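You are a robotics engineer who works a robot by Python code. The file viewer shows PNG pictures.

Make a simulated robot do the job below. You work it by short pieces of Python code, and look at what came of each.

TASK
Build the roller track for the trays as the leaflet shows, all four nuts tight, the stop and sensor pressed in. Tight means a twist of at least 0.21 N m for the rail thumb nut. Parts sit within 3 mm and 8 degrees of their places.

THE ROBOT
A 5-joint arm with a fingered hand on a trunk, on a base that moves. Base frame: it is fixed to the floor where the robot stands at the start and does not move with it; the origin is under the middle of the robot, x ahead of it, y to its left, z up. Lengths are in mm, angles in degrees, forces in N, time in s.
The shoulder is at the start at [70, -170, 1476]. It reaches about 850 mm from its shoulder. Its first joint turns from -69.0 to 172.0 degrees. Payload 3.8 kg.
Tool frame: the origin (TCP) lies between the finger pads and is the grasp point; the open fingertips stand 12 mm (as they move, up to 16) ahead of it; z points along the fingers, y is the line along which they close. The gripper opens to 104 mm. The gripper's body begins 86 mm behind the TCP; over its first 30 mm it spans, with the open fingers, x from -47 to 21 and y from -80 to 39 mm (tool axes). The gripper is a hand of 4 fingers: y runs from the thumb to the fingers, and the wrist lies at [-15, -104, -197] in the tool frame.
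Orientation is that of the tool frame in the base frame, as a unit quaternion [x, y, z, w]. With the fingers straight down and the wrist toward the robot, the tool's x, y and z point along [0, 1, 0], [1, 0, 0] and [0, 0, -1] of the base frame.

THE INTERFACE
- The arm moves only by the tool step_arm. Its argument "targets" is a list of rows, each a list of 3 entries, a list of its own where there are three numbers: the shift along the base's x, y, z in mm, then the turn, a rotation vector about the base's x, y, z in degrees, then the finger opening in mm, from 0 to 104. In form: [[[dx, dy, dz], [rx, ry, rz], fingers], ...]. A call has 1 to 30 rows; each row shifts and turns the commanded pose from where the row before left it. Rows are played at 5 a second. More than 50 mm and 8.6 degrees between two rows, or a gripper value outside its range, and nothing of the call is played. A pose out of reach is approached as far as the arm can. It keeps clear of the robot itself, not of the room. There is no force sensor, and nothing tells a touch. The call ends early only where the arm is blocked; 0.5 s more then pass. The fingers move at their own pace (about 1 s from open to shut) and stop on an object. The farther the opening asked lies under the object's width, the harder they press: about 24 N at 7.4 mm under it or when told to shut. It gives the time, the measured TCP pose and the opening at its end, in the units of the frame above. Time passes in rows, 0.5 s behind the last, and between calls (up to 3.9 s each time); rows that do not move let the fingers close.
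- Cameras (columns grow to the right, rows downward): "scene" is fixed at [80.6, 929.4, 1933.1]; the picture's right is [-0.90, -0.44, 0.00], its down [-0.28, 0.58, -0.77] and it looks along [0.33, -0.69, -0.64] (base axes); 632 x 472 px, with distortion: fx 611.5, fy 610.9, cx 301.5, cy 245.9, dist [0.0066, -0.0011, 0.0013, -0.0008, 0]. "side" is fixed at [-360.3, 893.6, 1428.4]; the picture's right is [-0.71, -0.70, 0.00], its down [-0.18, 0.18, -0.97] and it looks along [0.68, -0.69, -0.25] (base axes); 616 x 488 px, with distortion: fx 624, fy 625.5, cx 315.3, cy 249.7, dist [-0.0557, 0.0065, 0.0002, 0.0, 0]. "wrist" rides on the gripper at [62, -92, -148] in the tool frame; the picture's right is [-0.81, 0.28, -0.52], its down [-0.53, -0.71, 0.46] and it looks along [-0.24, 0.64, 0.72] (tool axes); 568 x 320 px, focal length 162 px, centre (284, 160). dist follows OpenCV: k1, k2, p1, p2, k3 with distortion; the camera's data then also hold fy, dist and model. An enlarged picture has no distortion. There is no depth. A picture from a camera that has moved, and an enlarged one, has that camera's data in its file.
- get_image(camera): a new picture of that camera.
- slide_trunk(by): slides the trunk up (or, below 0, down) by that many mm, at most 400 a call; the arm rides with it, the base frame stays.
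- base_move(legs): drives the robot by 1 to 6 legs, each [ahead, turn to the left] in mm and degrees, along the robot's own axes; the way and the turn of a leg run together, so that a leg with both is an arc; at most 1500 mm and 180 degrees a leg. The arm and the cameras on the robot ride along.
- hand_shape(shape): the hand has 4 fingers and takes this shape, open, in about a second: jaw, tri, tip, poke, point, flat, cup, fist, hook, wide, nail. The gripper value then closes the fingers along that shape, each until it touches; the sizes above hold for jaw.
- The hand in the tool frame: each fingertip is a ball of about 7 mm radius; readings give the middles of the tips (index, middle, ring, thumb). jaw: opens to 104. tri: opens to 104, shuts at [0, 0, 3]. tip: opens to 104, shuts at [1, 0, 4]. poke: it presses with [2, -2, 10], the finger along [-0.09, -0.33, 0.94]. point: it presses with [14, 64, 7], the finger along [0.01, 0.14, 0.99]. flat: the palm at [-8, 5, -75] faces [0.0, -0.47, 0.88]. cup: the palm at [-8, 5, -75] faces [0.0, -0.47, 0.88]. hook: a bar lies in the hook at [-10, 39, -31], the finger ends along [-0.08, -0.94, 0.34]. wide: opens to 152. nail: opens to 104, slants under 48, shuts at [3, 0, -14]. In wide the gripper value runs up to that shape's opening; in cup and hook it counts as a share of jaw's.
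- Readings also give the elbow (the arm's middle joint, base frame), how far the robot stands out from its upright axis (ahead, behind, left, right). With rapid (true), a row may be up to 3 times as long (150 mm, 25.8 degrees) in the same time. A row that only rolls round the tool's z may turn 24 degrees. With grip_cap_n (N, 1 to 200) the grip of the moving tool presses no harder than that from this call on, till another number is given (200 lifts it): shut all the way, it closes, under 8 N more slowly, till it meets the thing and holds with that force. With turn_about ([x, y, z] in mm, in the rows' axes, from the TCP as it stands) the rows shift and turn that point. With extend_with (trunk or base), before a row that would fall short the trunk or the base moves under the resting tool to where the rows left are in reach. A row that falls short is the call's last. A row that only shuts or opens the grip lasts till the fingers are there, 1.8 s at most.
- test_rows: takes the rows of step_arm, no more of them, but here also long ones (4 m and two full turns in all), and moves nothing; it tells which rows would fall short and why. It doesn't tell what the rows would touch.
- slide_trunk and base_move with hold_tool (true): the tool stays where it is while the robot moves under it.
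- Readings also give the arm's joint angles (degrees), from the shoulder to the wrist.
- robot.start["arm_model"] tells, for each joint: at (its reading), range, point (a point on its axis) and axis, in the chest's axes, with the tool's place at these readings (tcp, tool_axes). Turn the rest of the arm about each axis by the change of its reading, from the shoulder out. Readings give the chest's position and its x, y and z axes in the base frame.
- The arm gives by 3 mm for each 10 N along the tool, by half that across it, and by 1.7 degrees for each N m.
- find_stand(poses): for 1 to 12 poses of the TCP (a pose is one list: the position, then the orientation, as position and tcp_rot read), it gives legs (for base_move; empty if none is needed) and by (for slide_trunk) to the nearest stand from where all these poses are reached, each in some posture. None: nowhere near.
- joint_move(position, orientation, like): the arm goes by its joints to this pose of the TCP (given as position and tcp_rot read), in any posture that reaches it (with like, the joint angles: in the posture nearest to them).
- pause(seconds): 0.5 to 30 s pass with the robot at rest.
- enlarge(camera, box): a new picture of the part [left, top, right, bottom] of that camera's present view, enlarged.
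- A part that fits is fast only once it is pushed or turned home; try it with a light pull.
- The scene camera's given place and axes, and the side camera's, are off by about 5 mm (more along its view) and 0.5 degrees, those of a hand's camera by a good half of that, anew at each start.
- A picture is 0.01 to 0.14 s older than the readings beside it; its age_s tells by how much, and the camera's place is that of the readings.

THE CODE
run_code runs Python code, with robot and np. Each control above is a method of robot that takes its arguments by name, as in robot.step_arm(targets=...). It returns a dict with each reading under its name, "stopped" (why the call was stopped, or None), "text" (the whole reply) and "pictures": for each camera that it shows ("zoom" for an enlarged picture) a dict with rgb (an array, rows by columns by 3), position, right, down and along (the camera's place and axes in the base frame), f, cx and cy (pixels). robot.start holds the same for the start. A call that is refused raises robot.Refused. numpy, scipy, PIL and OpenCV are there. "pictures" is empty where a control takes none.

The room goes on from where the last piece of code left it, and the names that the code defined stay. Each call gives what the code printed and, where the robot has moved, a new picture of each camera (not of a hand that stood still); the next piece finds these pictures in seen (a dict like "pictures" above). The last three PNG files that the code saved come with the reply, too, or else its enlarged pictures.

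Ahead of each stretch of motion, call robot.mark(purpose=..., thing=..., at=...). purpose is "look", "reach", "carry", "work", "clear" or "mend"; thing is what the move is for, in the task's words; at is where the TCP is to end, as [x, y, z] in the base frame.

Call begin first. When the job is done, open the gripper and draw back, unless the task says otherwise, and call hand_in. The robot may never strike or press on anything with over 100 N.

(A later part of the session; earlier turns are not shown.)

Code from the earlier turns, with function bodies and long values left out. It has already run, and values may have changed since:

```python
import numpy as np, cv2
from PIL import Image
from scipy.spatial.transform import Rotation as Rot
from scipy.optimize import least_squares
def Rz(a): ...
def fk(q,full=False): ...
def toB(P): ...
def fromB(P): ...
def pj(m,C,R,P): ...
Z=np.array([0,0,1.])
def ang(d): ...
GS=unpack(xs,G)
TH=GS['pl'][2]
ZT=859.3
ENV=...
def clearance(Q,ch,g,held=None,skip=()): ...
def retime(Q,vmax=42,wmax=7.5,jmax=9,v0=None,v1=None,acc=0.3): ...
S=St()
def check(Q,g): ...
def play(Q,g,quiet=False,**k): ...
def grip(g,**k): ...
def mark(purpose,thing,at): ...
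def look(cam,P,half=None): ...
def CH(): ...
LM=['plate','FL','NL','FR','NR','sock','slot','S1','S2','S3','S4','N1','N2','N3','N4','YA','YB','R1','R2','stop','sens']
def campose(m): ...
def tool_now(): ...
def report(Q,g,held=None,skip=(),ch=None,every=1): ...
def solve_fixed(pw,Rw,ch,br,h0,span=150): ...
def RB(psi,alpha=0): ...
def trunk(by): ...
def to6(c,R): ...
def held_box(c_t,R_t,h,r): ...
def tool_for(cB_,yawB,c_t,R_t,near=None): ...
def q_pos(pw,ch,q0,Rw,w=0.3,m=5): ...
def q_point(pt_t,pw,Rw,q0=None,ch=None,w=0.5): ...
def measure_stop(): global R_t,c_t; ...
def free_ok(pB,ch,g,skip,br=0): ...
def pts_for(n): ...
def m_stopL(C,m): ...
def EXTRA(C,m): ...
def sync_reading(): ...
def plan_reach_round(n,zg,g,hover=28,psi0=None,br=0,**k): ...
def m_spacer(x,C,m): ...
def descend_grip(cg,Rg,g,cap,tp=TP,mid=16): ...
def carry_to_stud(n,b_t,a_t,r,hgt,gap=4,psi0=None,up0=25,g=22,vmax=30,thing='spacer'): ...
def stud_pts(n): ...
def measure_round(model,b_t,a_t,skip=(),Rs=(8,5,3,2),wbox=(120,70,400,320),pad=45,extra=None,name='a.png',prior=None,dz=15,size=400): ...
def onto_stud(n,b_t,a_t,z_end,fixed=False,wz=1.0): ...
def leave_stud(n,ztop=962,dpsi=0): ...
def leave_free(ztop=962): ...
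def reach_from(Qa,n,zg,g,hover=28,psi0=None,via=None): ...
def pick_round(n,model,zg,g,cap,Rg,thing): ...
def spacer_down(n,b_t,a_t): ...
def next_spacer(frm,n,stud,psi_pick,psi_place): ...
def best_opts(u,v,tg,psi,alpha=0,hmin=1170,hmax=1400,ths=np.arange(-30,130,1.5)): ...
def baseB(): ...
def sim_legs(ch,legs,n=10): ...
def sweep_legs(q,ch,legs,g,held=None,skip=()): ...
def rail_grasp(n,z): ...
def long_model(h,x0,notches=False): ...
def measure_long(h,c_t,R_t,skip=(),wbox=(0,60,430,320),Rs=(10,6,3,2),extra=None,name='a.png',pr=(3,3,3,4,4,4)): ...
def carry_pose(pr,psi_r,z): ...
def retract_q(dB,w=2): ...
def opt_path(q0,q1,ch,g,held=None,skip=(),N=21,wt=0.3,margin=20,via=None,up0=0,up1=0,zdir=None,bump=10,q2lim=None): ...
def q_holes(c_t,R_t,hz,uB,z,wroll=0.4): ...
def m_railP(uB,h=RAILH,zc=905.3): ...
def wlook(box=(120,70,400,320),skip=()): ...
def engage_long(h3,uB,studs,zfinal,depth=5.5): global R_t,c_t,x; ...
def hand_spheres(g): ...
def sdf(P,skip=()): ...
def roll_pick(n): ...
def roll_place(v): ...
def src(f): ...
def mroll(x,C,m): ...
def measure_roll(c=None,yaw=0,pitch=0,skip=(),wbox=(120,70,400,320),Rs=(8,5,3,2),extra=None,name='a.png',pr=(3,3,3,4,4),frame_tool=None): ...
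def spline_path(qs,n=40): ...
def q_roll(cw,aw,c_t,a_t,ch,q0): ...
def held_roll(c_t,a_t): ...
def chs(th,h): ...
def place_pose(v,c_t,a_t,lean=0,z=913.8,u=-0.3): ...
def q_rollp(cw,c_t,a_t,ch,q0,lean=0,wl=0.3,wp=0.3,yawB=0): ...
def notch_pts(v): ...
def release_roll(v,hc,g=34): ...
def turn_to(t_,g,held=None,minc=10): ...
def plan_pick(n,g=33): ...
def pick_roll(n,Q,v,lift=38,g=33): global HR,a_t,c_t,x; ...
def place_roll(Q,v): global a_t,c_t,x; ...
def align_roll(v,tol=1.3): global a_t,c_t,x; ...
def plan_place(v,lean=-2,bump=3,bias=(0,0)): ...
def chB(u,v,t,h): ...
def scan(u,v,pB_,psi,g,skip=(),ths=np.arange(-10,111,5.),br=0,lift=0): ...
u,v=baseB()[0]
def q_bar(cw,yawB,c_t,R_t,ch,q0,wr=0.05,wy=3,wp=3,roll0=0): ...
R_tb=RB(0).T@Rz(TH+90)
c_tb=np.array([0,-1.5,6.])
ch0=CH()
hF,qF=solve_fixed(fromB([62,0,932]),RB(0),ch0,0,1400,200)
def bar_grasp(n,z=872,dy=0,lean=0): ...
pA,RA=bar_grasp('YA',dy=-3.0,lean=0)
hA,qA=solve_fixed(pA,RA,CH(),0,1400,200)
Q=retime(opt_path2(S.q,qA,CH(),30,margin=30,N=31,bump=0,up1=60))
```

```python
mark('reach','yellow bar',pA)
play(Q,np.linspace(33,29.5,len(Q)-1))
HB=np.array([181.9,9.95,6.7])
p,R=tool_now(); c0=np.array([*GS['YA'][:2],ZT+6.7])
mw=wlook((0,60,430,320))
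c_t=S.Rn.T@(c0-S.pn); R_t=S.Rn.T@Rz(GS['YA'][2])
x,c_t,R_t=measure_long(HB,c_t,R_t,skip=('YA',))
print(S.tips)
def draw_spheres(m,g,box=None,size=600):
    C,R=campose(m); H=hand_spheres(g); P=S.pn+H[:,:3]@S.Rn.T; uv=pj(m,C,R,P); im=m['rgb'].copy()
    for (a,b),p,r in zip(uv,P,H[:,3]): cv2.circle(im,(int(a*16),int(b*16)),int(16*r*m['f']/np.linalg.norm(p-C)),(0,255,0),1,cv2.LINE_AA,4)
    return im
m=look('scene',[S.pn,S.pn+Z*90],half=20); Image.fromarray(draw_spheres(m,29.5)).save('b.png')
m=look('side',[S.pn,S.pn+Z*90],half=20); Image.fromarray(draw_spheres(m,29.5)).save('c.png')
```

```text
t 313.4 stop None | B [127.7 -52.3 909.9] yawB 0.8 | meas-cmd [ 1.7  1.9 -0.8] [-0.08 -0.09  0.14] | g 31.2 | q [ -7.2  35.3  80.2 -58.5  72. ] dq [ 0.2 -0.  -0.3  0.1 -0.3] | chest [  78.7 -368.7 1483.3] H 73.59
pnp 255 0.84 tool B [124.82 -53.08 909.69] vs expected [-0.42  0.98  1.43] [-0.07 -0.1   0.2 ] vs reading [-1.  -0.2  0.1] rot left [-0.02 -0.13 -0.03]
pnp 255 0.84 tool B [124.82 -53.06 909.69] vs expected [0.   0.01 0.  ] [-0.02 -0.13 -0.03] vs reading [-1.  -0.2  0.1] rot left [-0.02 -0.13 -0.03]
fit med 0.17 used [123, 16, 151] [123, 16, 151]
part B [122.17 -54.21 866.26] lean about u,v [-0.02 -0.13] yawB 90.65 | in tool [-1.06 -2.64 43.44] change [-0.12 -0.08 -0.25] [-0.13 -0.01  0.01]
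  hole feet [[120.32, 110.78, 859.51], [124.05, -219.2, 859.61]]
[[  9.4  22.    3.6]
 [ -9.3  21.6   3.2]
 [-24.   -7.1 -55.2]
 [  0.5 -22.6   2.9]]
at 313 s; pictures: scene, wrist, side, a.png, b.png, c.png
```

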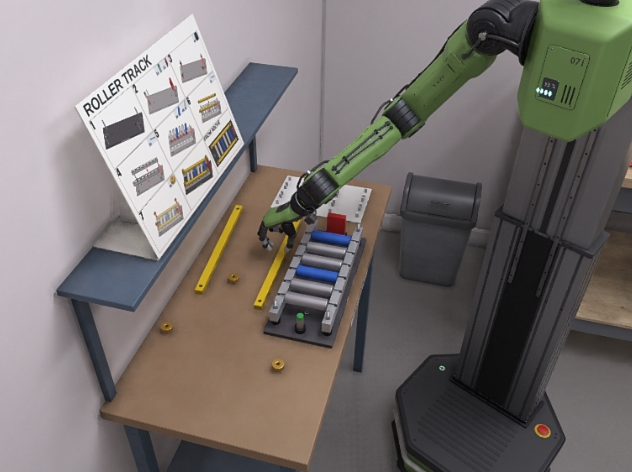

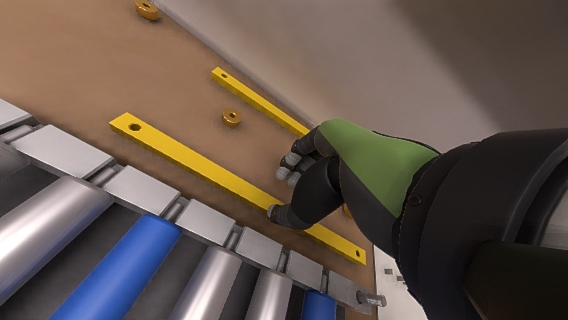

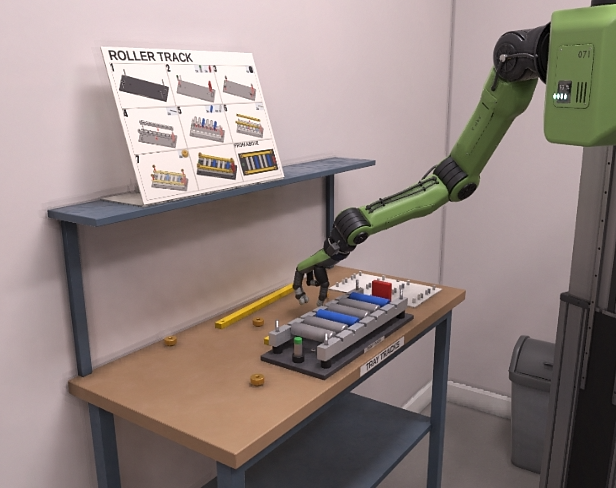

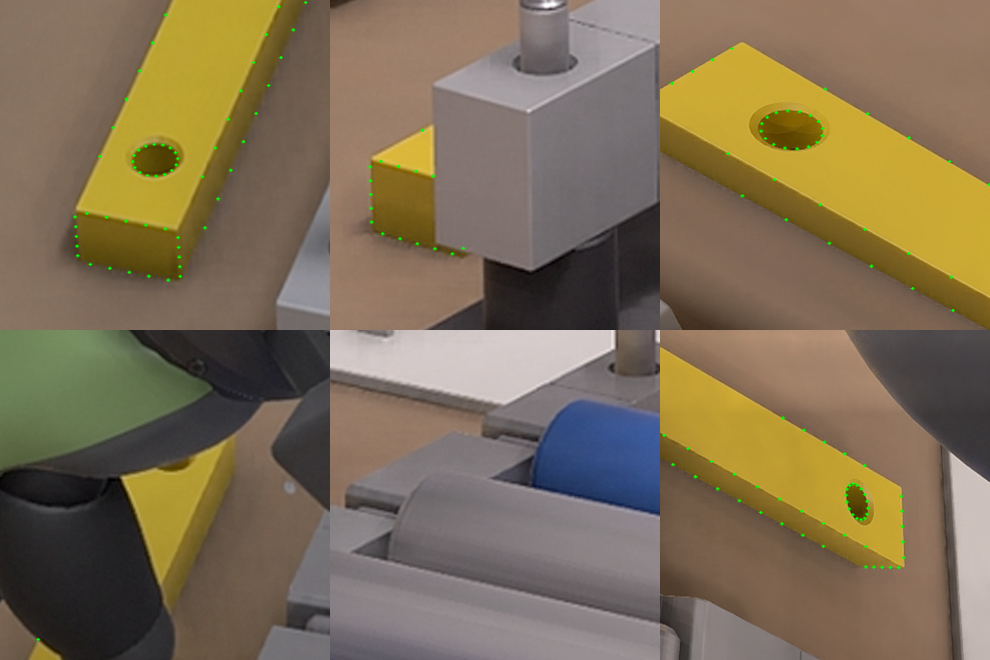

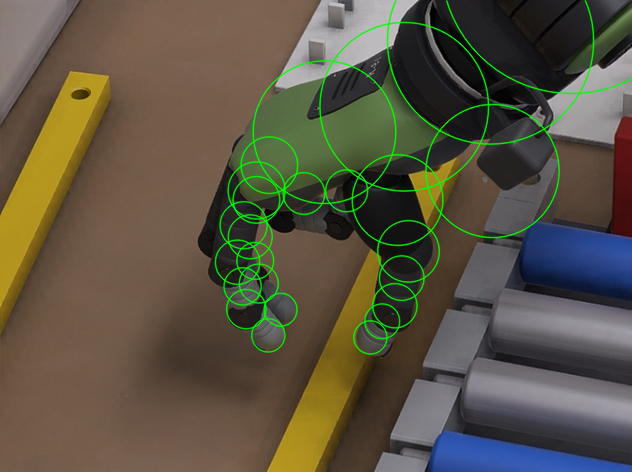

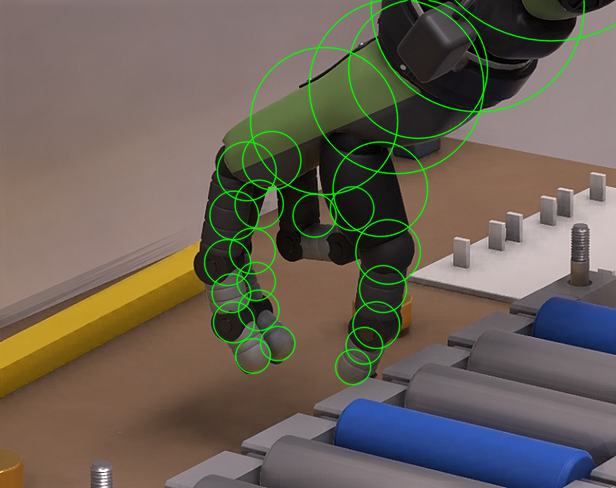

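```python
d=c_t[2]-5.8
trunk(-d); grip(0,grip_cap_n=20)
LM.remove('YA'); del ENV['YA']; c_t=c_t-[0,0,d]+[0,1.5,0]; S.held=(c_t,R_t,HB)
x,c_t,R_t=measure_long(HB,c_t,R_t); S.held=(c_t,R_t,HB)
def bar_path(pts,yaws,c_t,R_t,ch=None,q0=None,n=30):
    ch=ch or CH(); q=S.q if q0 is None else q0; p,R=fk(q); c=toB(ch[0]+ch[1]@(p+R@c_t)); a=Rz(-TH)@ch[1]@R@R_t[:,0]; a=a*np.sign(a[1])
    P=np.array([c,*pts],float); Y=np.array([ang(a),*yaws]); s=np.r_[0,np.cumsum(np.linalg.norm(np.diff(P,axis=0),axis=1))]
    from scipy.interpolate import PchipInterpolator as PC_
    f=PC_(s,np.c_[P,Y]); Q=[q]; rs=[]
    for t in np.linspace(0,s[-1],n)[1:]:
        w=f(t); q,r=q_bar(fromB(w[:3]),w[3],c_t,R_t,ch,q); Q.append(q); rs.append(r)
    print('roll',np.array(rs)[::3,5].round(1),'max err',np.abs(np.array(rs)[:,:5]).max().round(2)); return np.array(Q)
cB=toB(x[:3])
HBs=held_box(c_t,R_t,HB,6.7)
Q=retime(bar_path([cB+[1,0,25],cB+[0,6,65],[104,-30,972],[78,-9,982],[62,0,981]],[90.6,90.5,90.3,90,90],c_t,R_t),vmax=30); report(Q,20,HBs); print(check(Q,0))
```

```text
t 314.2 stop None | B [127.9 -52.6 872. ] yawB 1.0 | meas-cmd [ 0.7 -1.4 -1.2] [-0.02  0.01  0.08] | g 31.2 | q [ -7.1  35.2  80.1 -58.4  71.9] dq [-0.1  0.1  0.1 -0.1  0.1] | chest [  79.6 -367.2 1446.9] H 73.59
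t 315.7 stop None | B [128.1 -52.8 872.7] yawB 1.0 | meas-cmd [ 1.8 -1.5 -1. ] [-0.03  0.03  0.08] | g 14.9 | q [ -7.   35.2  79.7 -58.1  71.8] dq [ 0.   0.1 -0.3  0.2 -0. ] | chest [  78.5 -367.4 1447.1] H 73.59
tips [[8.0, 14.3, 3.0], [-8.4, 13.3, 4.1], [-24.5, -6.9, -60.8], [0.0, -16.3, 2.9]]
pnp 119 0.76 tool B [125.52 -53.39 872.24] vs expected [ 0.69 -0.33  0.18] [0.05 0.   0.05] vs reading [-0.7 -0.  -0.2] rot left [0.01 0.05 0.01]
fit med 0.15 used [109, 15, 113] [111, 16, 114]
part B [124.15 -54.15 866.26] lean about u,v [0.08 1.08] yawB 89.89 | in tool [-0.73 -1.39  5.97] change [ 0.33 -0.24  0.17] [1.26 0.07 0.8 ]
  hole feet [[124.34, 110.86, 859.78], [123.7, -219.14, 859.35]]
roll [ 0.7 -0.6 -1.7 -2.7 -3.5 -4.  -3.9 -3.  -1.5  0.3] max err 0.0
   [126. -53. 872.] yaw 1 tilt 0 q [ -7.  35.  80. -58.  72.] clear 0 bench 25
   [126. -53. 879.] yaw 1 tilt 1 q [ -8.  36.  81. -59.  72.] clear 6 railF 16
   [126. -53. 893.] yaw 2 tilt 2 q [ -9.  37.  85. -61.  73.] clear 12 railF 15
   [126. -52. 915.] yaw 2 tilt 3 q [-11.  39.  90. -64.  75.] clear 17 railF 14
   [125. -46. 942.] yaw 2 tilt 4 q [-11.  41.  95. -69.  76.] clear 33 railF 12
   [115. -37. 966.] yaw 1 tilt 5 q [-12.  42. 101. -74.  77.] clear 41 FR 36
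   [ 98. -23. 983.] yaw 1 tilt 4 q [-10.  40. 105. -80.  75.] clear 36 FR 32
   [ 81. -10. 988.] yaw 1 tilt 2 q [ -8.  38. 107. -84.  73.] clear 32 FL 96
   [ 69.  -2. 988.] yaw 1 tilt 1 q [ -7.  36. 108. -86.  72.] clear 30 FL 94
   [ 63.   1. 987.] yaw 1 tilt 0 q [ -7.  35. 108. -86.  72.] clear 29 FR 27
every row is in reach
at 316 s; pictures: scene, wrist, side, a.png
```

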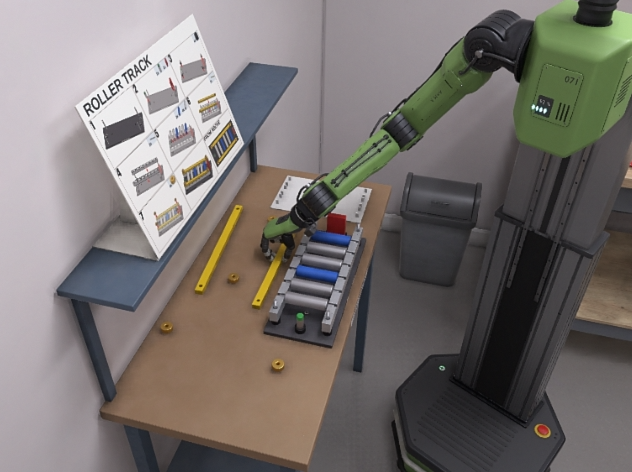

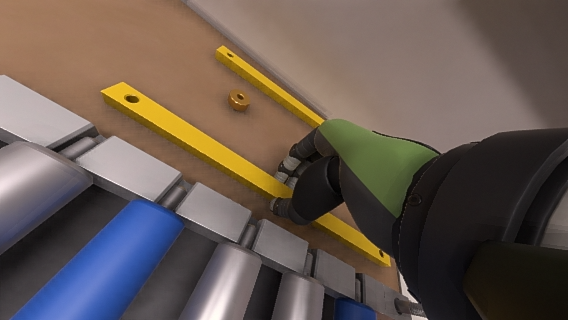

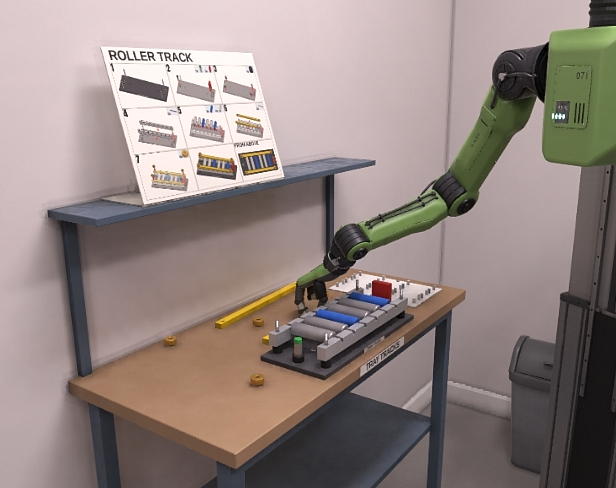

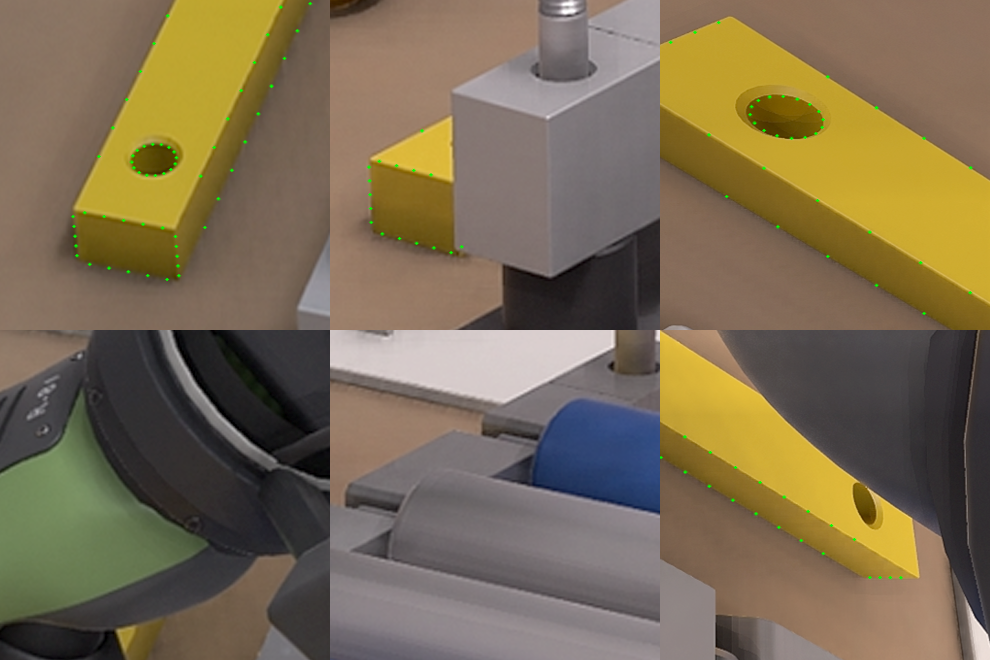

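```python
mark('carry','yellow bar',fromB([62,0,932]))
play(Q,0)
x,c_t,R_t=measure_long(HB,c_t,R_t,Rs=(16,10,6,3,2)); S.held=(c_t,R_t,HB); print(S.tips)
```

```text
t 318.2 stop None | B [ 66.6   0.9 987.2] yawB 0.8 | meas-cmd [ 1.5 -0.4  0.1] [-0.27  0.14 -0.23] | g 14.5 | q [ -6.4  35.2 107.9 -86.9  71.4] dq [ 0.4 -0.1 -0.2 -0.4 -0.2] | chest [  78.6 -367.4 1447.1] H 73.59
pnp 394 0.78 tool B [ 63.78   0.85 986.99] vs expected [0.43 0.08 0.01] [-0.19  0.03 -0.18] vs reading [-1.1  0.5  0.1] rot left [-0.01 -0.04 -0.01]
fit med 0.17 used [111, 176, 116] [111, 177, 116]
part B [ 62.27   0.2  981.25] lean about u,v [-0.05  0.87] yawB 89.46 | in tool [-0.6  -1.52  5.74] change [ 0.13 -0.14 -0.23] [-0.14  0.11  0.38]
  hole feet [[63.73, 165.18, 974.4], [60.61, -164.8, 974.7]]
[[  8.   14.2   3.8]
 [ -8.4  13.3   4.1]
 [-25.1  -4.6 -65.1]
 [  0.2 -14.8   2.9]]
at 318 s; pictures: scene, wrist, side, a.png
```

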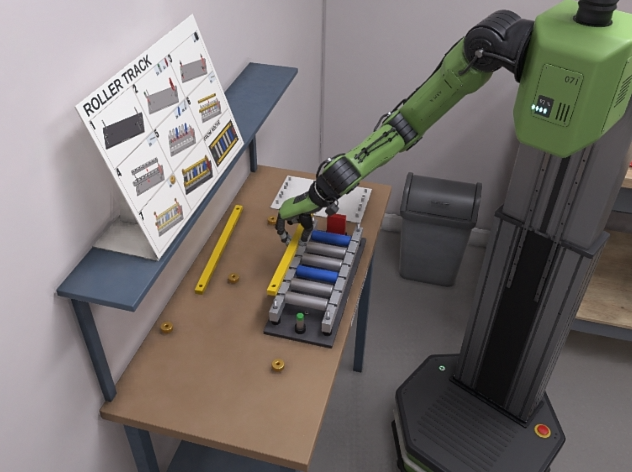

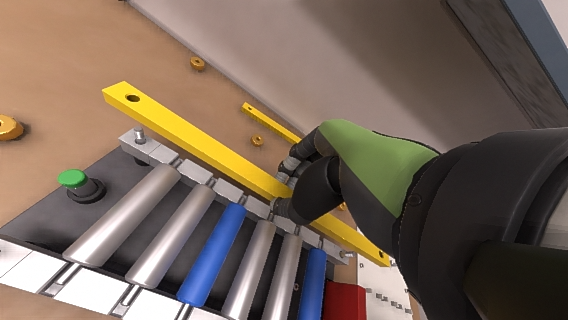

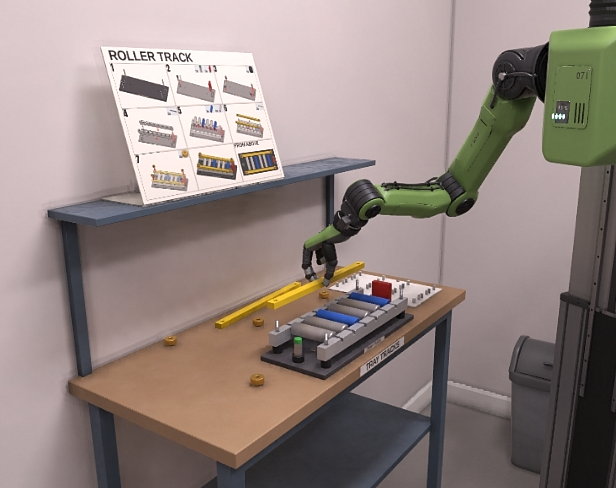

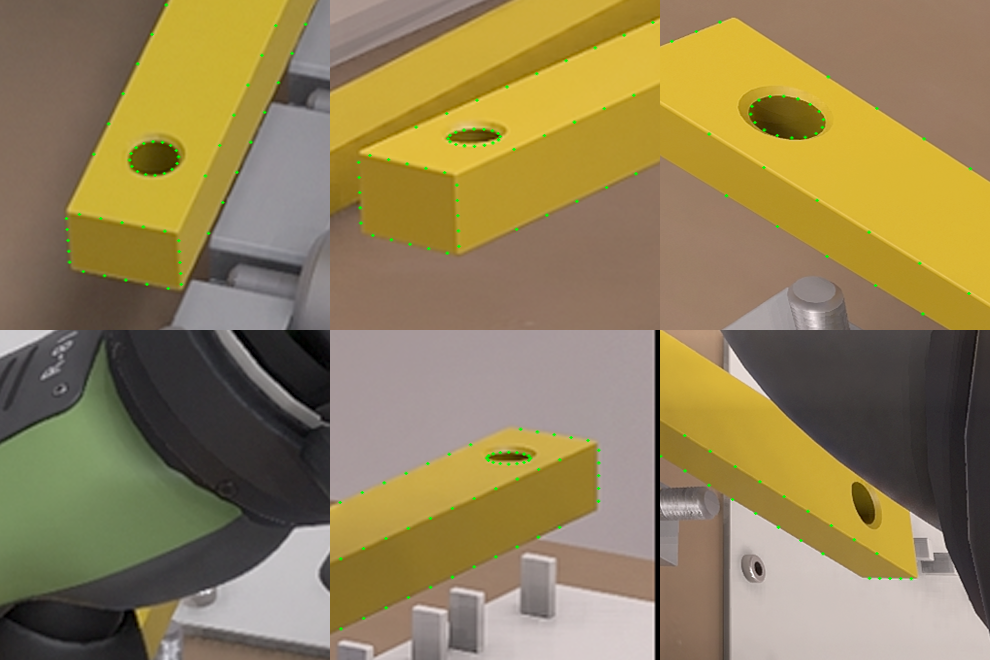

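```python
trunk(-23)
x,c_t,R_t=measure_long(HB,c_t,R_t,name=None); S.held=(c_t,R_t,HB)
drop=engage_long(HB,62,('FL','FR'),919.3); S.held=(c_t,R_t,HB); print(drop)
```

```text
t 319.1 stop None | B [ 64.9   3.1 964.7] yawB 0.8 | meas-cmd [-0.5  2.4  0.9] [ 0.01  0.02 -0.07] | g 14.5 | q [ -6.3  35.2 108.  -87.   71.4] dq [ 0.3 -0.   0.1 -0.3 -0.1] | chest [  78.2 -368.3 1423.7] H 73.59
pnp 302 0.74 tool B [ 64.34   1.62 964.05] vs expected [0.56 0.77 0.06] [ 0.02 -0.08 -0.01] vs reading [ 1.4 -0.6 -0.3] rot left [-0.02 -0.08 -0.02]
fit med 0.17 used [110, 177, 116] [110, 177, 116]
part B [ 62.82   0.92 958.35] lean about u,v [-0.06  0.76] yawB 89.45 | in tool [-0.66 -1.54  5.7 ] change [-0.06 -0.01 -0.04] [-0.11 -0.05  0.02]
  hole feet [[64.33, 165.9, 951.46], [61.14, -164.08, 951.85]]
left [-0.   -0.01  0.04  0.01 -0.   -0.02  0.35]
left [-0.   -0.01  0.07  0.02 -0.01 -0.03  0.54]
t 320.3 stop None | B [ 65.8   1.3 950.6] yawB 1.5 | meas-cmd [ 0.2  0.  -1.2] [0.05 0.07 0.1 ] | g 13.7 | q [ -6.9  34.5 106.1 -84.3  71.1] dq [-0.2  0.   0.2  0.   0.2] | chest [  78.4 -368.3 1423.7] H 73.59
pnp 274 0.77 tool B [ 63.4    0.32 950.7 ] vs expected [-0.33 -0.38 -0.94] [ 0.08 -0.05  0.06] vs reading [-0.5 -0.4  0.4] rot left [-0.02 -0.08 -0.02]
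fit med 0.15 used [110, 177, 116] [110, 177, 116]
part B [ 61.87  -0.42 944.62] lean about u,v [0.09 0.75] yawB 90.16 | in tool [-0.7  -1.49  6.09] change [-0.04  0.05  0.39] [-0.6  -0.07 -0.08]
  hole feet [[61.32, 164.59, 938.2], [62.26, -165.41, 937.65]]
18.623275733920764
at 320 s; pictures: scene, wrist, side, a.png
```

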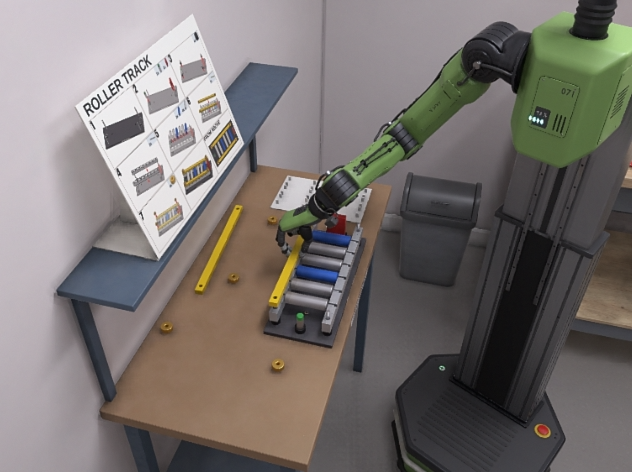

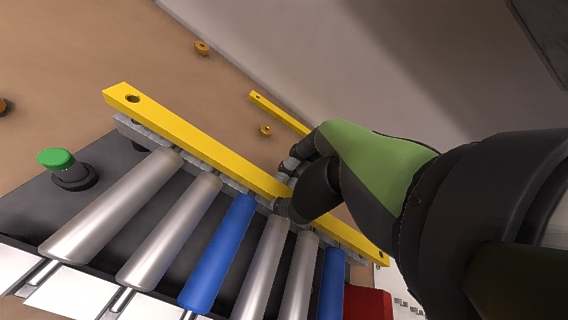

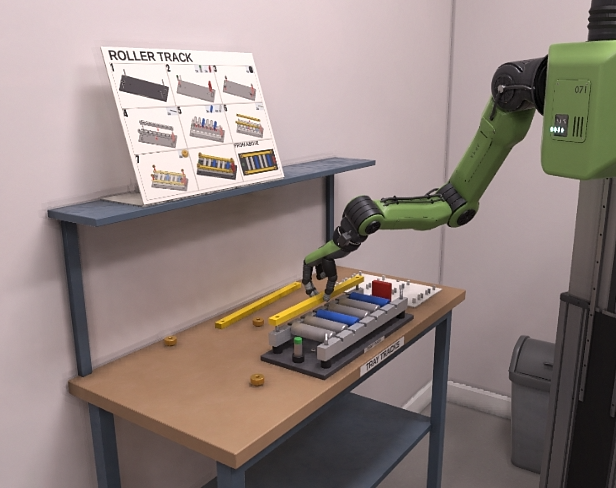

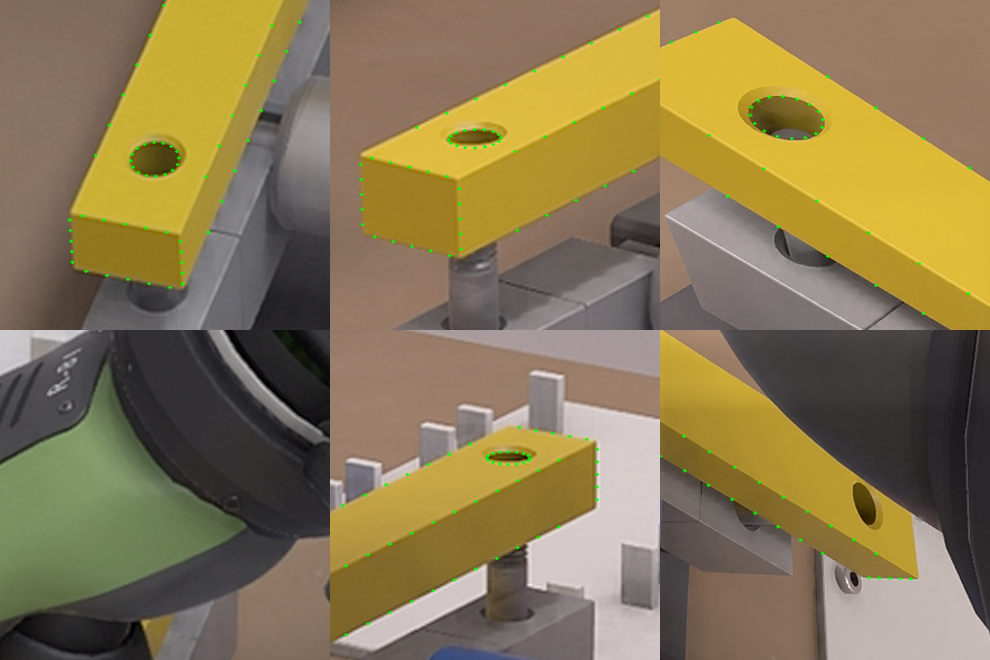

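```python
trunk(-drop)
x,c_t,R_t=measure_long(HB,c_t,R_t,skip=('FL','FR','railF')); S.held=(c_t,R_t,HB)
ENV['barF']=(np.array([62,0,926.]),np.array([10,182,6.8]),0,0)
pA,RA=bar_grasp('YB',dy=-1.0)
for t_ in (40,41,42,43):
    hA,qA=solve_fixed(pA,RA,chs(t_,1300),0,1300,200); print(t_,hA,qA.round())
print(CH()[0])
```

```text
t 321.2 stop None | B [ 65.7   1.8 932.6] yawB 1.4 | meas-cmd [-0.4 -0.7  0.9] [-0.04 -0.1  -0.07] | g 13.7 | q [ -7.   34.6 106.3 -84.4  71.2] dq [-0.1  0.1  0.4 -0.3  0.2] | chest [  79.2 -366.8 1404.4] H 73.59
pnp 248 0.76 tool B [ 63.37   0.26 932.47] vs expected [-0.03 -0.06  0.39] [-0.01 -0.15 -0.04] vs reading [-0.4 -0.9  0.2] rot left [-0.01 -0.06 -0.02]
fit med 0.23 used [103, 153, 104] [103, 155, 105]
part B [ 61.79  -0.41 926.46] lean about u,v [-0.08  0.14] yawB 90.03 | in tool [-0.63 -1.55  6.02] change [ 0.07 -0.05 -0.07] [-0.52 -0.17  0.11]
  hole feet [[61.7, 164.58, 919.53], [61.86, -165.42, 919.99]]
40 1289.374648646017 [ 43.  21.  49. -60.  26.]
41 1314.5757763226923 [ 43.  21.  44. -55.  27.]
42 1335.137569767406 [ 43.  22.  40. -51.  27.]
43 1352.2218781662025 [ 43.  23.  35. -47.  28.]
[  77.48883111 -367.79166213 1404.09159346]
at 321 s; pictures: scene, wrist, side, a.png
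```

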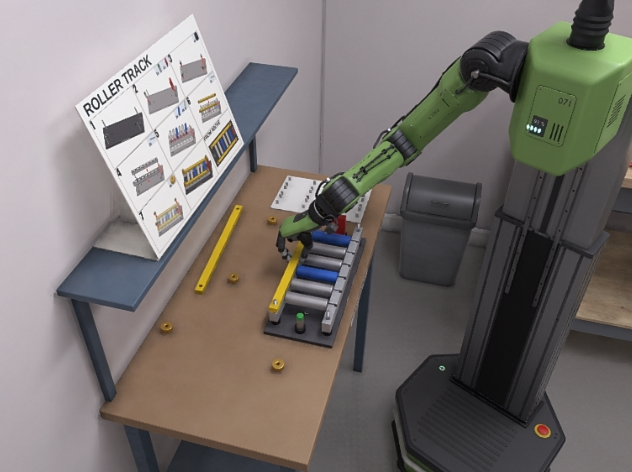

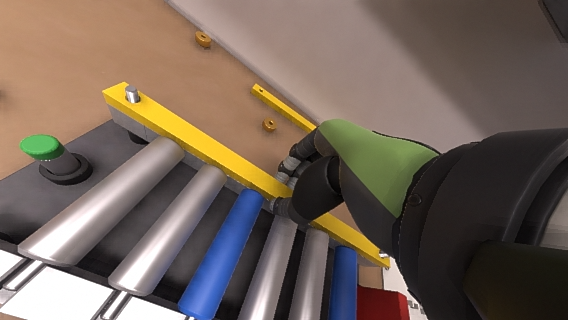

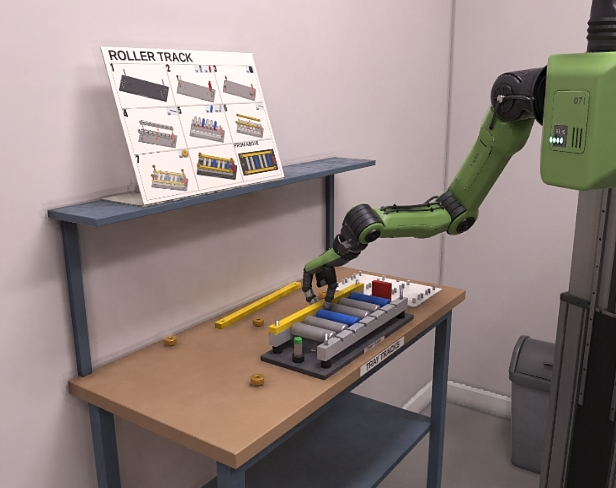

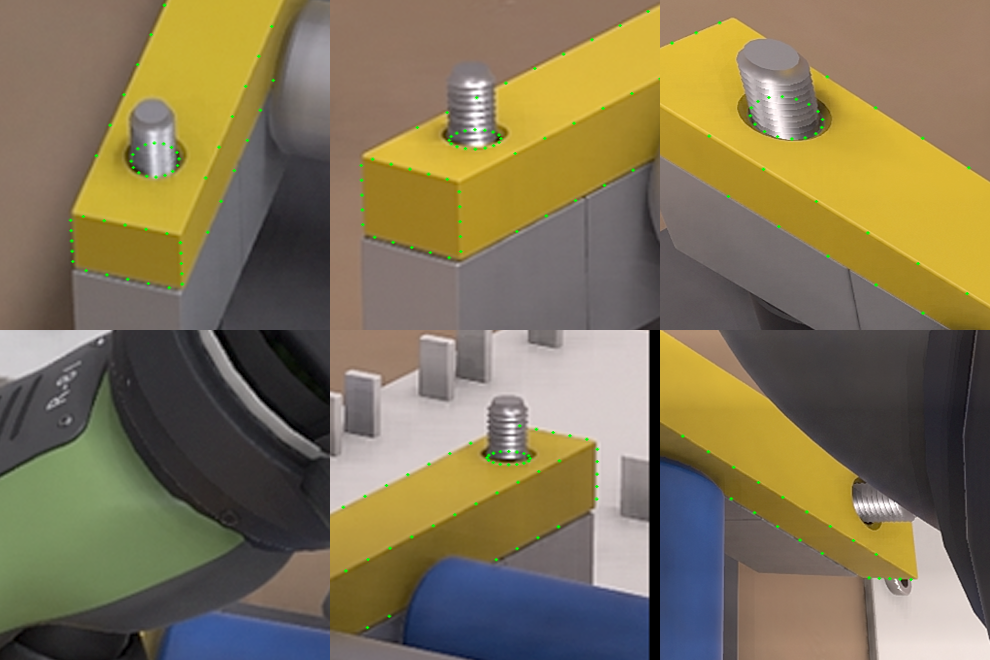

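```python
p,R=tool_now()
def lift_path(dz,dxy=(0,0),n=6):
    p,R=tool_now(); Q=[S.q]
    for t in np.linspace(0,1,n+1)[1:]: Q.append(q_pos(p+[dxy[0]*t**2,dxy[1]*t**2,dz*t],CH(),Q[-1],R,w=0.3))
    return np.array(Q)
Q=retime(lift_path(48)); report(Q,32)
mark('clear','yellow bar',p+[0,0,48]); grip(32); S.held=None; play(Q,32)
mark('reach','yellow bar',pA); turn_to(43.5,32)
mw=wlook((0,60,430,320)); print(baseB(),CH()[0])
hA,qA=solve_fixed(pA,RA,CH(),0,1340,200); print(hA,qA.round(),CH()[0][2]-hA)
Q=retime(opt_path2(S.q,qA,CH(),32,margin=22,N=25,bump=0)); report(Q,32); print(check(Q,32),clearance(Q,CH(),32))
```

```text
[ 63.   0. 932.] yaw 1 tilt 0 q [ -7.  35. 106. -84.  71.] clear 4 barF 12
   [ 63.   0. 940.] yaw 1 tilt 0 q [ -7.  35. 108. -86.  71.] clear 5 barF 12
   [ 63.   0. 956.] yaw 1 tilt 1 q [ -7.  36. 110. -89.  72.] clear 16 barF 12
   [ 63.   0. 973.] yaw 1 tilt 2 q [ -6.  37. 113. -92.  72.] clear 31 barF 12
   [ 63.   0. 980.] yaw 1 tilt 2 q [ -6.  37. 114. -93.  71.] clear 38 barF 12
t 322.4 stop None | B [ 65.6   1.6 932.3] yawB 1.4 | meas-cmd [ 0.2  0.6 -0.5] [ 0.04  0.07 -0.05] | g 32.4 | q [ -7.   34.6 106.3 -84.4  71.2] dq [ 0.2 -0.1 -0.1 -0.1 -0.1] | chest [  79.3 -366.7 1404.5] H 73.59
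tips [[8.5, 22.4, 4.6], [-9.0, 22.9, 3.5], [-24.8, -6.5, -57.5], [-0.4, -25.2, 3.3]]
t 324.2 stop None | B [ 64.9   2.8 981.9] yawB 0.8 | meas-cmd [-0.7  1.7  1.1] [0.03 0.25 0.12] | g 33.1 | q [ -5.5  37.1 113.6 -93.4  71.2] dq [ 0.4 -0.3 -0.2 -0.1 -0.3] | chest [  79.4 -366.8 1404.5] H 73.59
sweep (25.4, 'FR', 0, 12, 7) ends [-492. -181. 1404.] 43.5 tcp [[87.0, -100.0], [92.0, -202.0]]
t 325.9 stop None | B [  94.1 -200.   980.5] yawB -19.4 | meas-cmd [-0.1  1.7 -0.2] [0.13 0.18 0.12] | g 33.1 | q [ -5.5  37.1 113.7 -93.5  71.2] dq [ 0.4 -0.3 -0.1 -0.2 -0.3] | chest [  79.3 -366.4 1404.5] H 53.39
pnp 232 0.78 tool B [  91.5  -201.16  980.98] vs expected [-0.62  1.16  0.53] [0.1  0.1  0.03] vs reading [-0.7 -0.6  0.8] rot left [0.01 0.02 0.01]
(array([-491.78847637, -181.08151895]), np.float64(43.47355792286188)) [  77.60250266 -367.40450646 1404.20283009]
1360.1841685551528 [ 43.  23.  33. -45.  28.] 44.01866153981973
   [  91. -201.  981.] yaw -19 tilt 2 q [ -6.  37. 114. -93.  71.] clear 34 FR 12
   [  99. -195.  978.] yaw -18 tilt 2 q [ -4.  37. 112. -92.  70.] clear 30 FR 12
   [ 116. -180.  973.] yaw -16 tilt 2 q [ -1.  35. 108. -88.  65.] clear 31 FR 12
   [ 143. -158.  965.] yaw -11 tilt 2 q [  4.  32. 101. -83.  59.] clear 47 FR 14
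   [ 174. -134.  955.] yaw -6 tilt 2 q [  9.  30.  92. -75.  52.] clear 68 barF 14
   [ 203. -113.  946.] yaw -2 tilt 3 q [ 15.  28.  83. -68.  46.] clear 69 shelf 24
   [228. -96. 939.] yaw 1 tilt 4 q [ 20.  26.  74. -62.  41.] clear 53 shelf 24
   [249. -84. 932.] yaw 2 tilt 4 q [ 25.  25.  65. -57.  38.] clear 41 shelf 24
   [266. -75. 926.] yaw 3 tilt 3 q [ 30.  24.  56. -53.  34.] clear 33 shelf 24
   [279. -69. 921.] yaw 4 tilt 2 q [ 35.  24.  47. -50.  32.] clear 28 shelf 24
   [287. -65. 918.] yaw 4 tilt 1 q [ 39.  23.  40. -47.  30.] clear 23 wall 9
   [291. -64. 917.] yaw 4 tilt 0 q [ 42.  23.  35. -45.  29.] clear 19 wall 9
   [293. -63. 916.] yaw 4 tilt 0 q [ 43.  23.  33. -45.  28.] clear 17 wall 9
every row is in reach (17.3, 'wall', 12, 9)
at 326 s; pictures: scene, wrist, side, 3181_zoom.png, 3182_zoom.png, 3183_zoom.png
```

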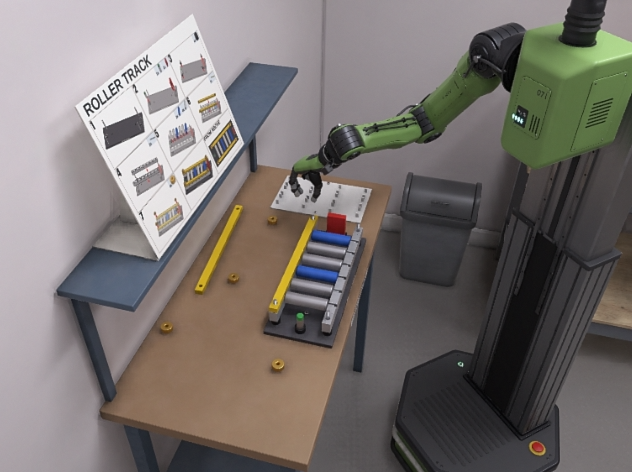

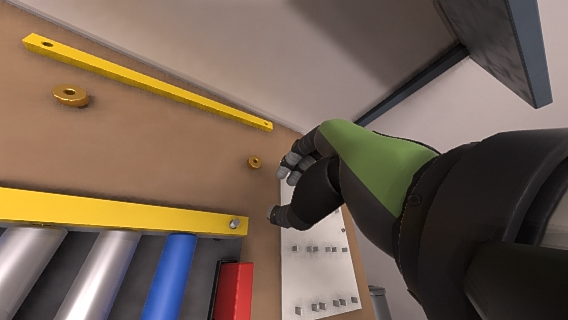

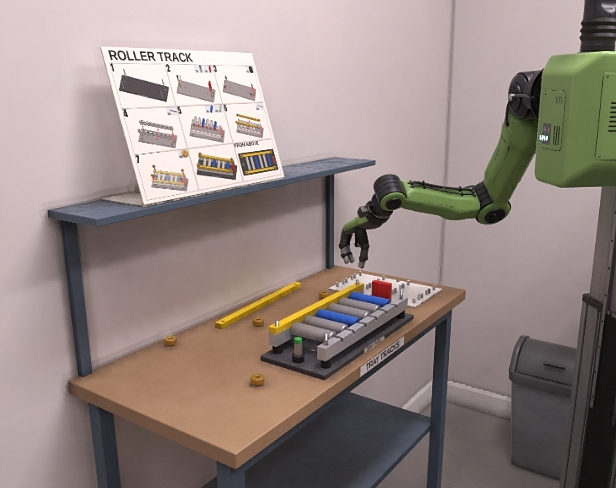

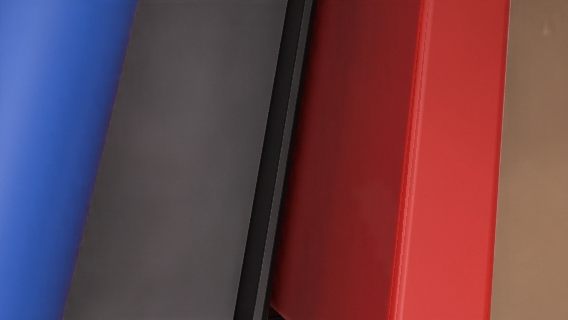

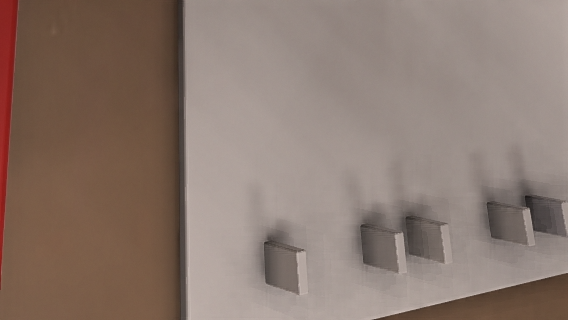

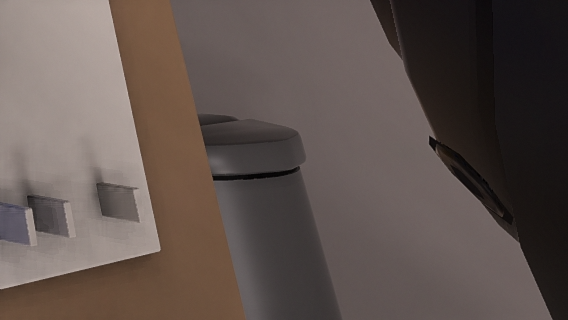

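```python
play(Q,32)
c0=np.array([*GS['YB'][:2],ZT+6.7])
p,R=tool_now(); c_t=R.T@(c0-p); R_t=R.T@Rz(GS['YB'][2])
mw=wlook((0,20,430,320))
c_t=S.Rn.T@(c0-S.pn); R_t=S.Rn.T@Rz(GS['YB'][2])
x,c_t,R_t=measure_long(HB,c_t,R_t,skip=('YB',),wbox=(0,20,430,320))
print(S.tips)
```

```text
t 328.8 stop None | B [291.3 -63.4 916.8] yawB 4.3 | meas-cmd [ 0.  -0.1 -0.4] [ 0.33 -0.18 -0.11] | g 31.2 | q [ 43.1  22.8  32.7 -44.1  28.2] dq [-0.2 -0.   0.1  0.5  0.2] | chest [  75.6 -368.9 1404. ] H 53.43
pnp 130 0.72 tool B [290.21 -63.53 916.57] vs expected [-2.48 -0.64  0.55] [ 0.43 -0.37  0.08] vs reading [0.7 0.7 0.1] rot left [0.06 0.04 0.04]
pnp 130 0.72 tool B [290.2  -63.53 916.57] vs expected [-0.01  0.01 -0.  ] [0.06 0.03 0.04] vs reading [0.7 0.7 0.1] rot left [0.05 0.04 0.04]
fit med 0.14 used [127, 194, 149] [127, 194, 149]
part B [291.68 -63.03 866.18] lean about u,v [ 0.02 -0.46] yawB 94.37 | in tool [ 0.15  1.08 50.4 ] change [-0.07 -0.01 -0.18] [-0.45 -0.02  0.01]
  hole feet [[279.17, 101.49, 859.43], [304.3, -227.55, 859.53]]
[[  8.5  22.4   4.6]
 [ -8.5  20.6   3.9]
 [-24.8  -7.  -54.6]
 [ -0.4 -25.2   3.3]]
at 329 s; pictures: scene, wrist, side, a.png
```

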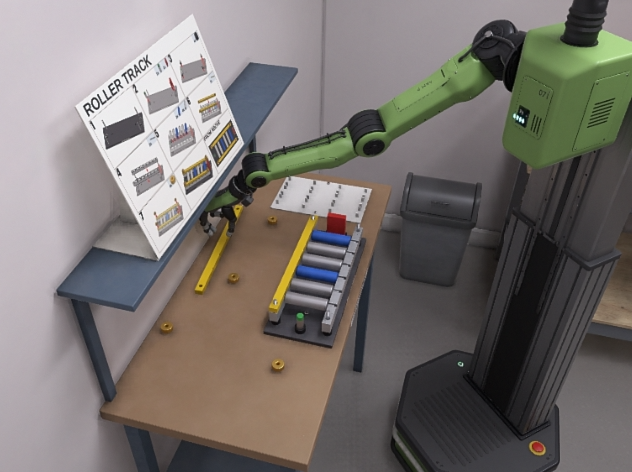

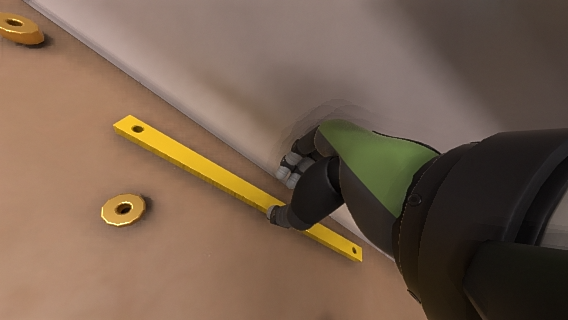

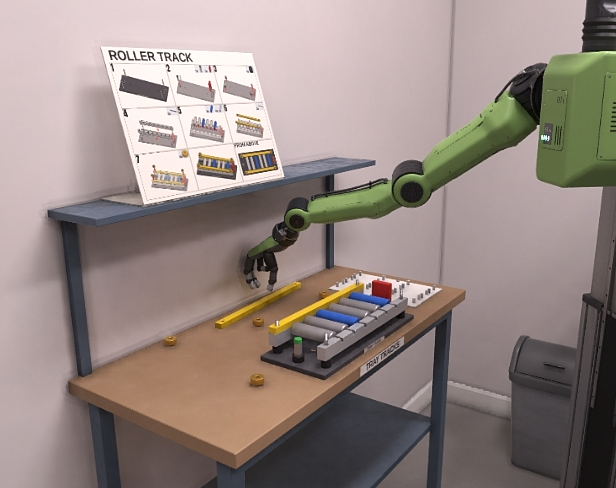

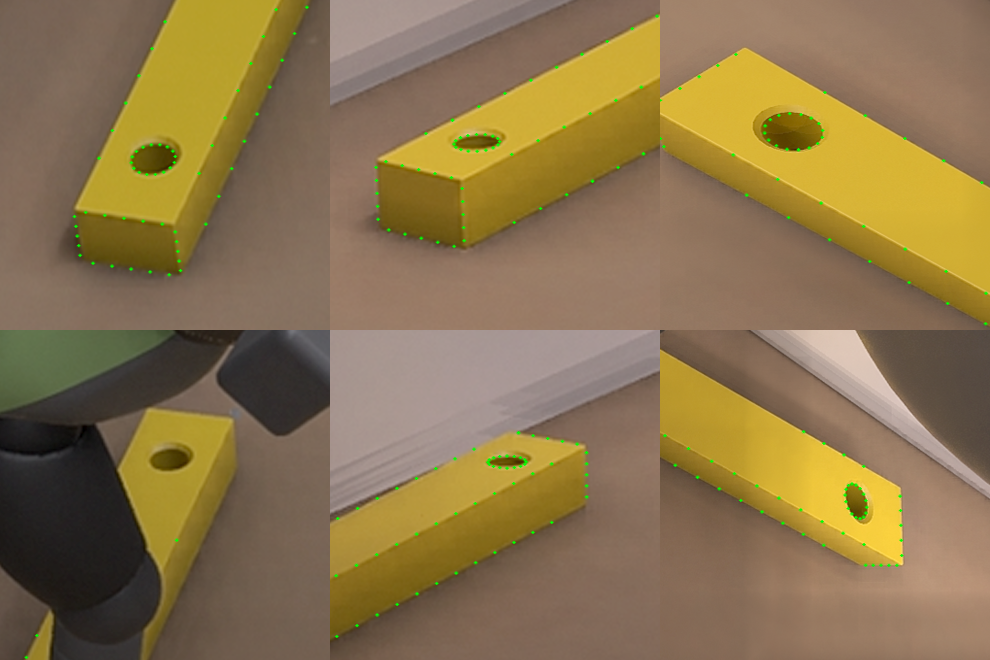

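```python
d=c_t[2]-5.8
trunk(-d); grip(0,grip_cap_n=20)
LM.remove('YB'); del ENV['YB']; c_t=c_t-[0,0,d]+[0,-2.2,0]; S.held=(c_t,R_t,HB)
mark('carry','yellow bar',fromB([-62,0,932])); trunk(46)
x,c_t,R_t=measure_long(HB,c_t,R_t,Rs=(16,10,6,3,2),wbox=(0,20,430,320)); S.held=(c_t,R_t,HB)
HBs=held_box(c_t,R_t,HB,6.7)
pN,RN=tool_for([-62,0,926],90,c_t,R_t,near=0)
for t_ in (76,77,78):
    hN,qN=solve_fixed(pN,RN,chs(t_,1400),0,1350,200); print(t_,hN,qN.round(),CH()[0][2]-hN)
hN,qN=solve_fixed(pN,RN,chs(77,1400),0,1350,200)
Q=retime(opt_path2(S.q,qN,CH(),20,held=HBs,margin=24,N=27,bump=10),vmax=36,wmax=5); report(Q,20,HBs); print(check(Q,0),clearance(Q,CH(),20,HBs)); sweep_legs(qN,CH(),[[0,77-baseB()[1]]],20,HBs)
```

```text
t 329.9 stop None | B [291.1 -63.8 873.1] yawB 4.5 | meas-cmd [-2.1 -1.9 -0.7] [-0.07 -0.15  0.05] | g 32.3 | q [ 42.1  22.9  34.3 -44.7  28.5] dq [-1.1  0.1  1.6 -0.6  0.3] | chest [  75.8 -368.3 1359.2] H 53.43
t 331.2 stop None | B [293.3 -62.2 872.7] yawB 4.4 | meas-cmd [-0.6 -0.8 -0.2] [-0.26  0.63 -0.03] | g 15.4 | q [ 44.3  22.7  30.7 -43.7  27.8] dq [ 1.1 -0.1 -2.   0.4 -0.4] | chest [  77.  -367.4 1359.5] H 53.42
tips [[9.0, 14.4, 3.8], [-8.7, 14.0, 3.9], [-24.7, -6.7, -57.8], [-0.5, -15.8, 3.4]]
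t 332.4 stop None | B [294.4 -60.6 916.9] yawB 4.3 | meas-cmd [-1.2  0.5 -0.1] [-0.15  0.49 -0.11] | g 14.1 | q [ 43.8  22.8  31.8 -44.3  28. ] dq [ 0.6 -0.  -0.9 -0.2 -0.2] | chest [  79.  -366.8 1404.6] H 53.43
pnp 51 0.65 tool B [293.22 -63.45 919.93] vs expected [3.02 0.08 1.96] [-0.89  1.72 -0.05] vs reading [ 1.  -2.   3.3] rot left [0.29 0.18 0.21]
fit med 0.22 used [96, 159, 31] [108, 177, 113]
part B [293.18 -62.74 909.37] lean about u,v [-0.2  -0.22] yawB 94.4 | in tool [ 0.8   0.25 10.55] change [0.65 1.37 4.75] [-1.54  0.57 -0.29]
  hole feet [[280.55, 101.74, 902.05], [305.87, -227.28, 903.3]]
76 1371.125425350042 [ -27.   40.  132. -103.   96.] 33.21257250487133
77 1379.6333779537501 [ -29.   41.  131. -101.   98.] 24.70461990116314
78 1387.6529695578874 [-30.  41. 130. -99. 100.] 16.685028297025838
   [293. -63. 920.] yaw 4 tilt 1 q [ 45.  23.  31. -46.  27.] clear 18 shelf 24
   [292. -64. 920.] yaw 4 tilt 1 q [ 44.  23.  33. -46.  28.] clear 18 shelf 24
   [288. -66. 920.] yaw 4 tilt 0 q [ 41.  23.  38. -48.  29.] clear 20 shelf 24
   [281. -70. 922.] yaw 3 tilt 1 q [ 37.  24.  45. -50.  31.] clear 23 shelf 24
   [269. -76. 926.] yaw 3 tilt 2 q [ 32.  24.  54. -54.  34.] clear 28 shelf 24
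   [253. -84. 931.] yaw 2 tilt 3 q [ 26.  25.  63. -57.  37.] clear 36 shelf 24
   [234. -94. 938.] yaw 1 tilt 4 q [ 21.  26.  72. -61.  41.] clear 48 shelf 24
   [ 212. -106.  946.] yaw -1 tilt 4 q [ 16.  28.  81. -66.  45.] clear 51 N4 40
   [ 186. -121.  955.] yaw -3 tilt 4 q [ 11.  29.  89. -71.  49.] clear 60 N4 42
   [ 157. -138.  965.] yaw -6 tilt 4 q [  5.  31.  98. -77.  55.] clear 63 barF 14
   [ 128. -156.  974.] yaw -10 tilt 4 q [  0.  33. 106. -82.  61.] clear 46 FR 12
   [  98. -175.  981.] yaw -13 tilt 4 q [ -5.  36. 113. -87.  68.] clear 29 FR 12
   [  69. -194.  985.] yaw -17 tilt 3 q [-10.  38. 119. -92.  74.] clear 25 FR 66
   [  40. -214.  983.] yaw -22 tilt 3 q [-16.  39. 124. -95.  81.] clear 23 FR 72
   [  11. -234.  977.] yaw -26 tilt 2 q [-21.  40. 128. -98.  88.] clear 15 stop 70
   [ -12. -252.  969.] yaw -30 tilt 1 q [ -25.   41.  130. -100.   93.] clear 7 stop 76
   [ -27. -263.  964.] yaw -33 tilt 1 q [ -27.   41.  130. -101.   96.] clear 1 stop 80
   [ -34. -268.  961.] yaw -34 tilt 2 q [ -29.   41.  131. -101.   98.] clear -2 stop 82
would fall short: row 12 (row 12: the arm can't take that pose from this posture; short by 23.0 mm and 3.0 degrees; no clear posture reaches the last pose from here; with extend_with the robot looks for a place from which the rows are in reach) (-2.3, 'stop', 17, 82)
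sweep (-2.3, 'stop', 0, 76, 0) ends [-492. -181. 1404.] 77.0 tcp [[-28.0, -132.0], [-62.0, -1.0]]
at 332 s; pictures: scene, wrist, side, a.png
```

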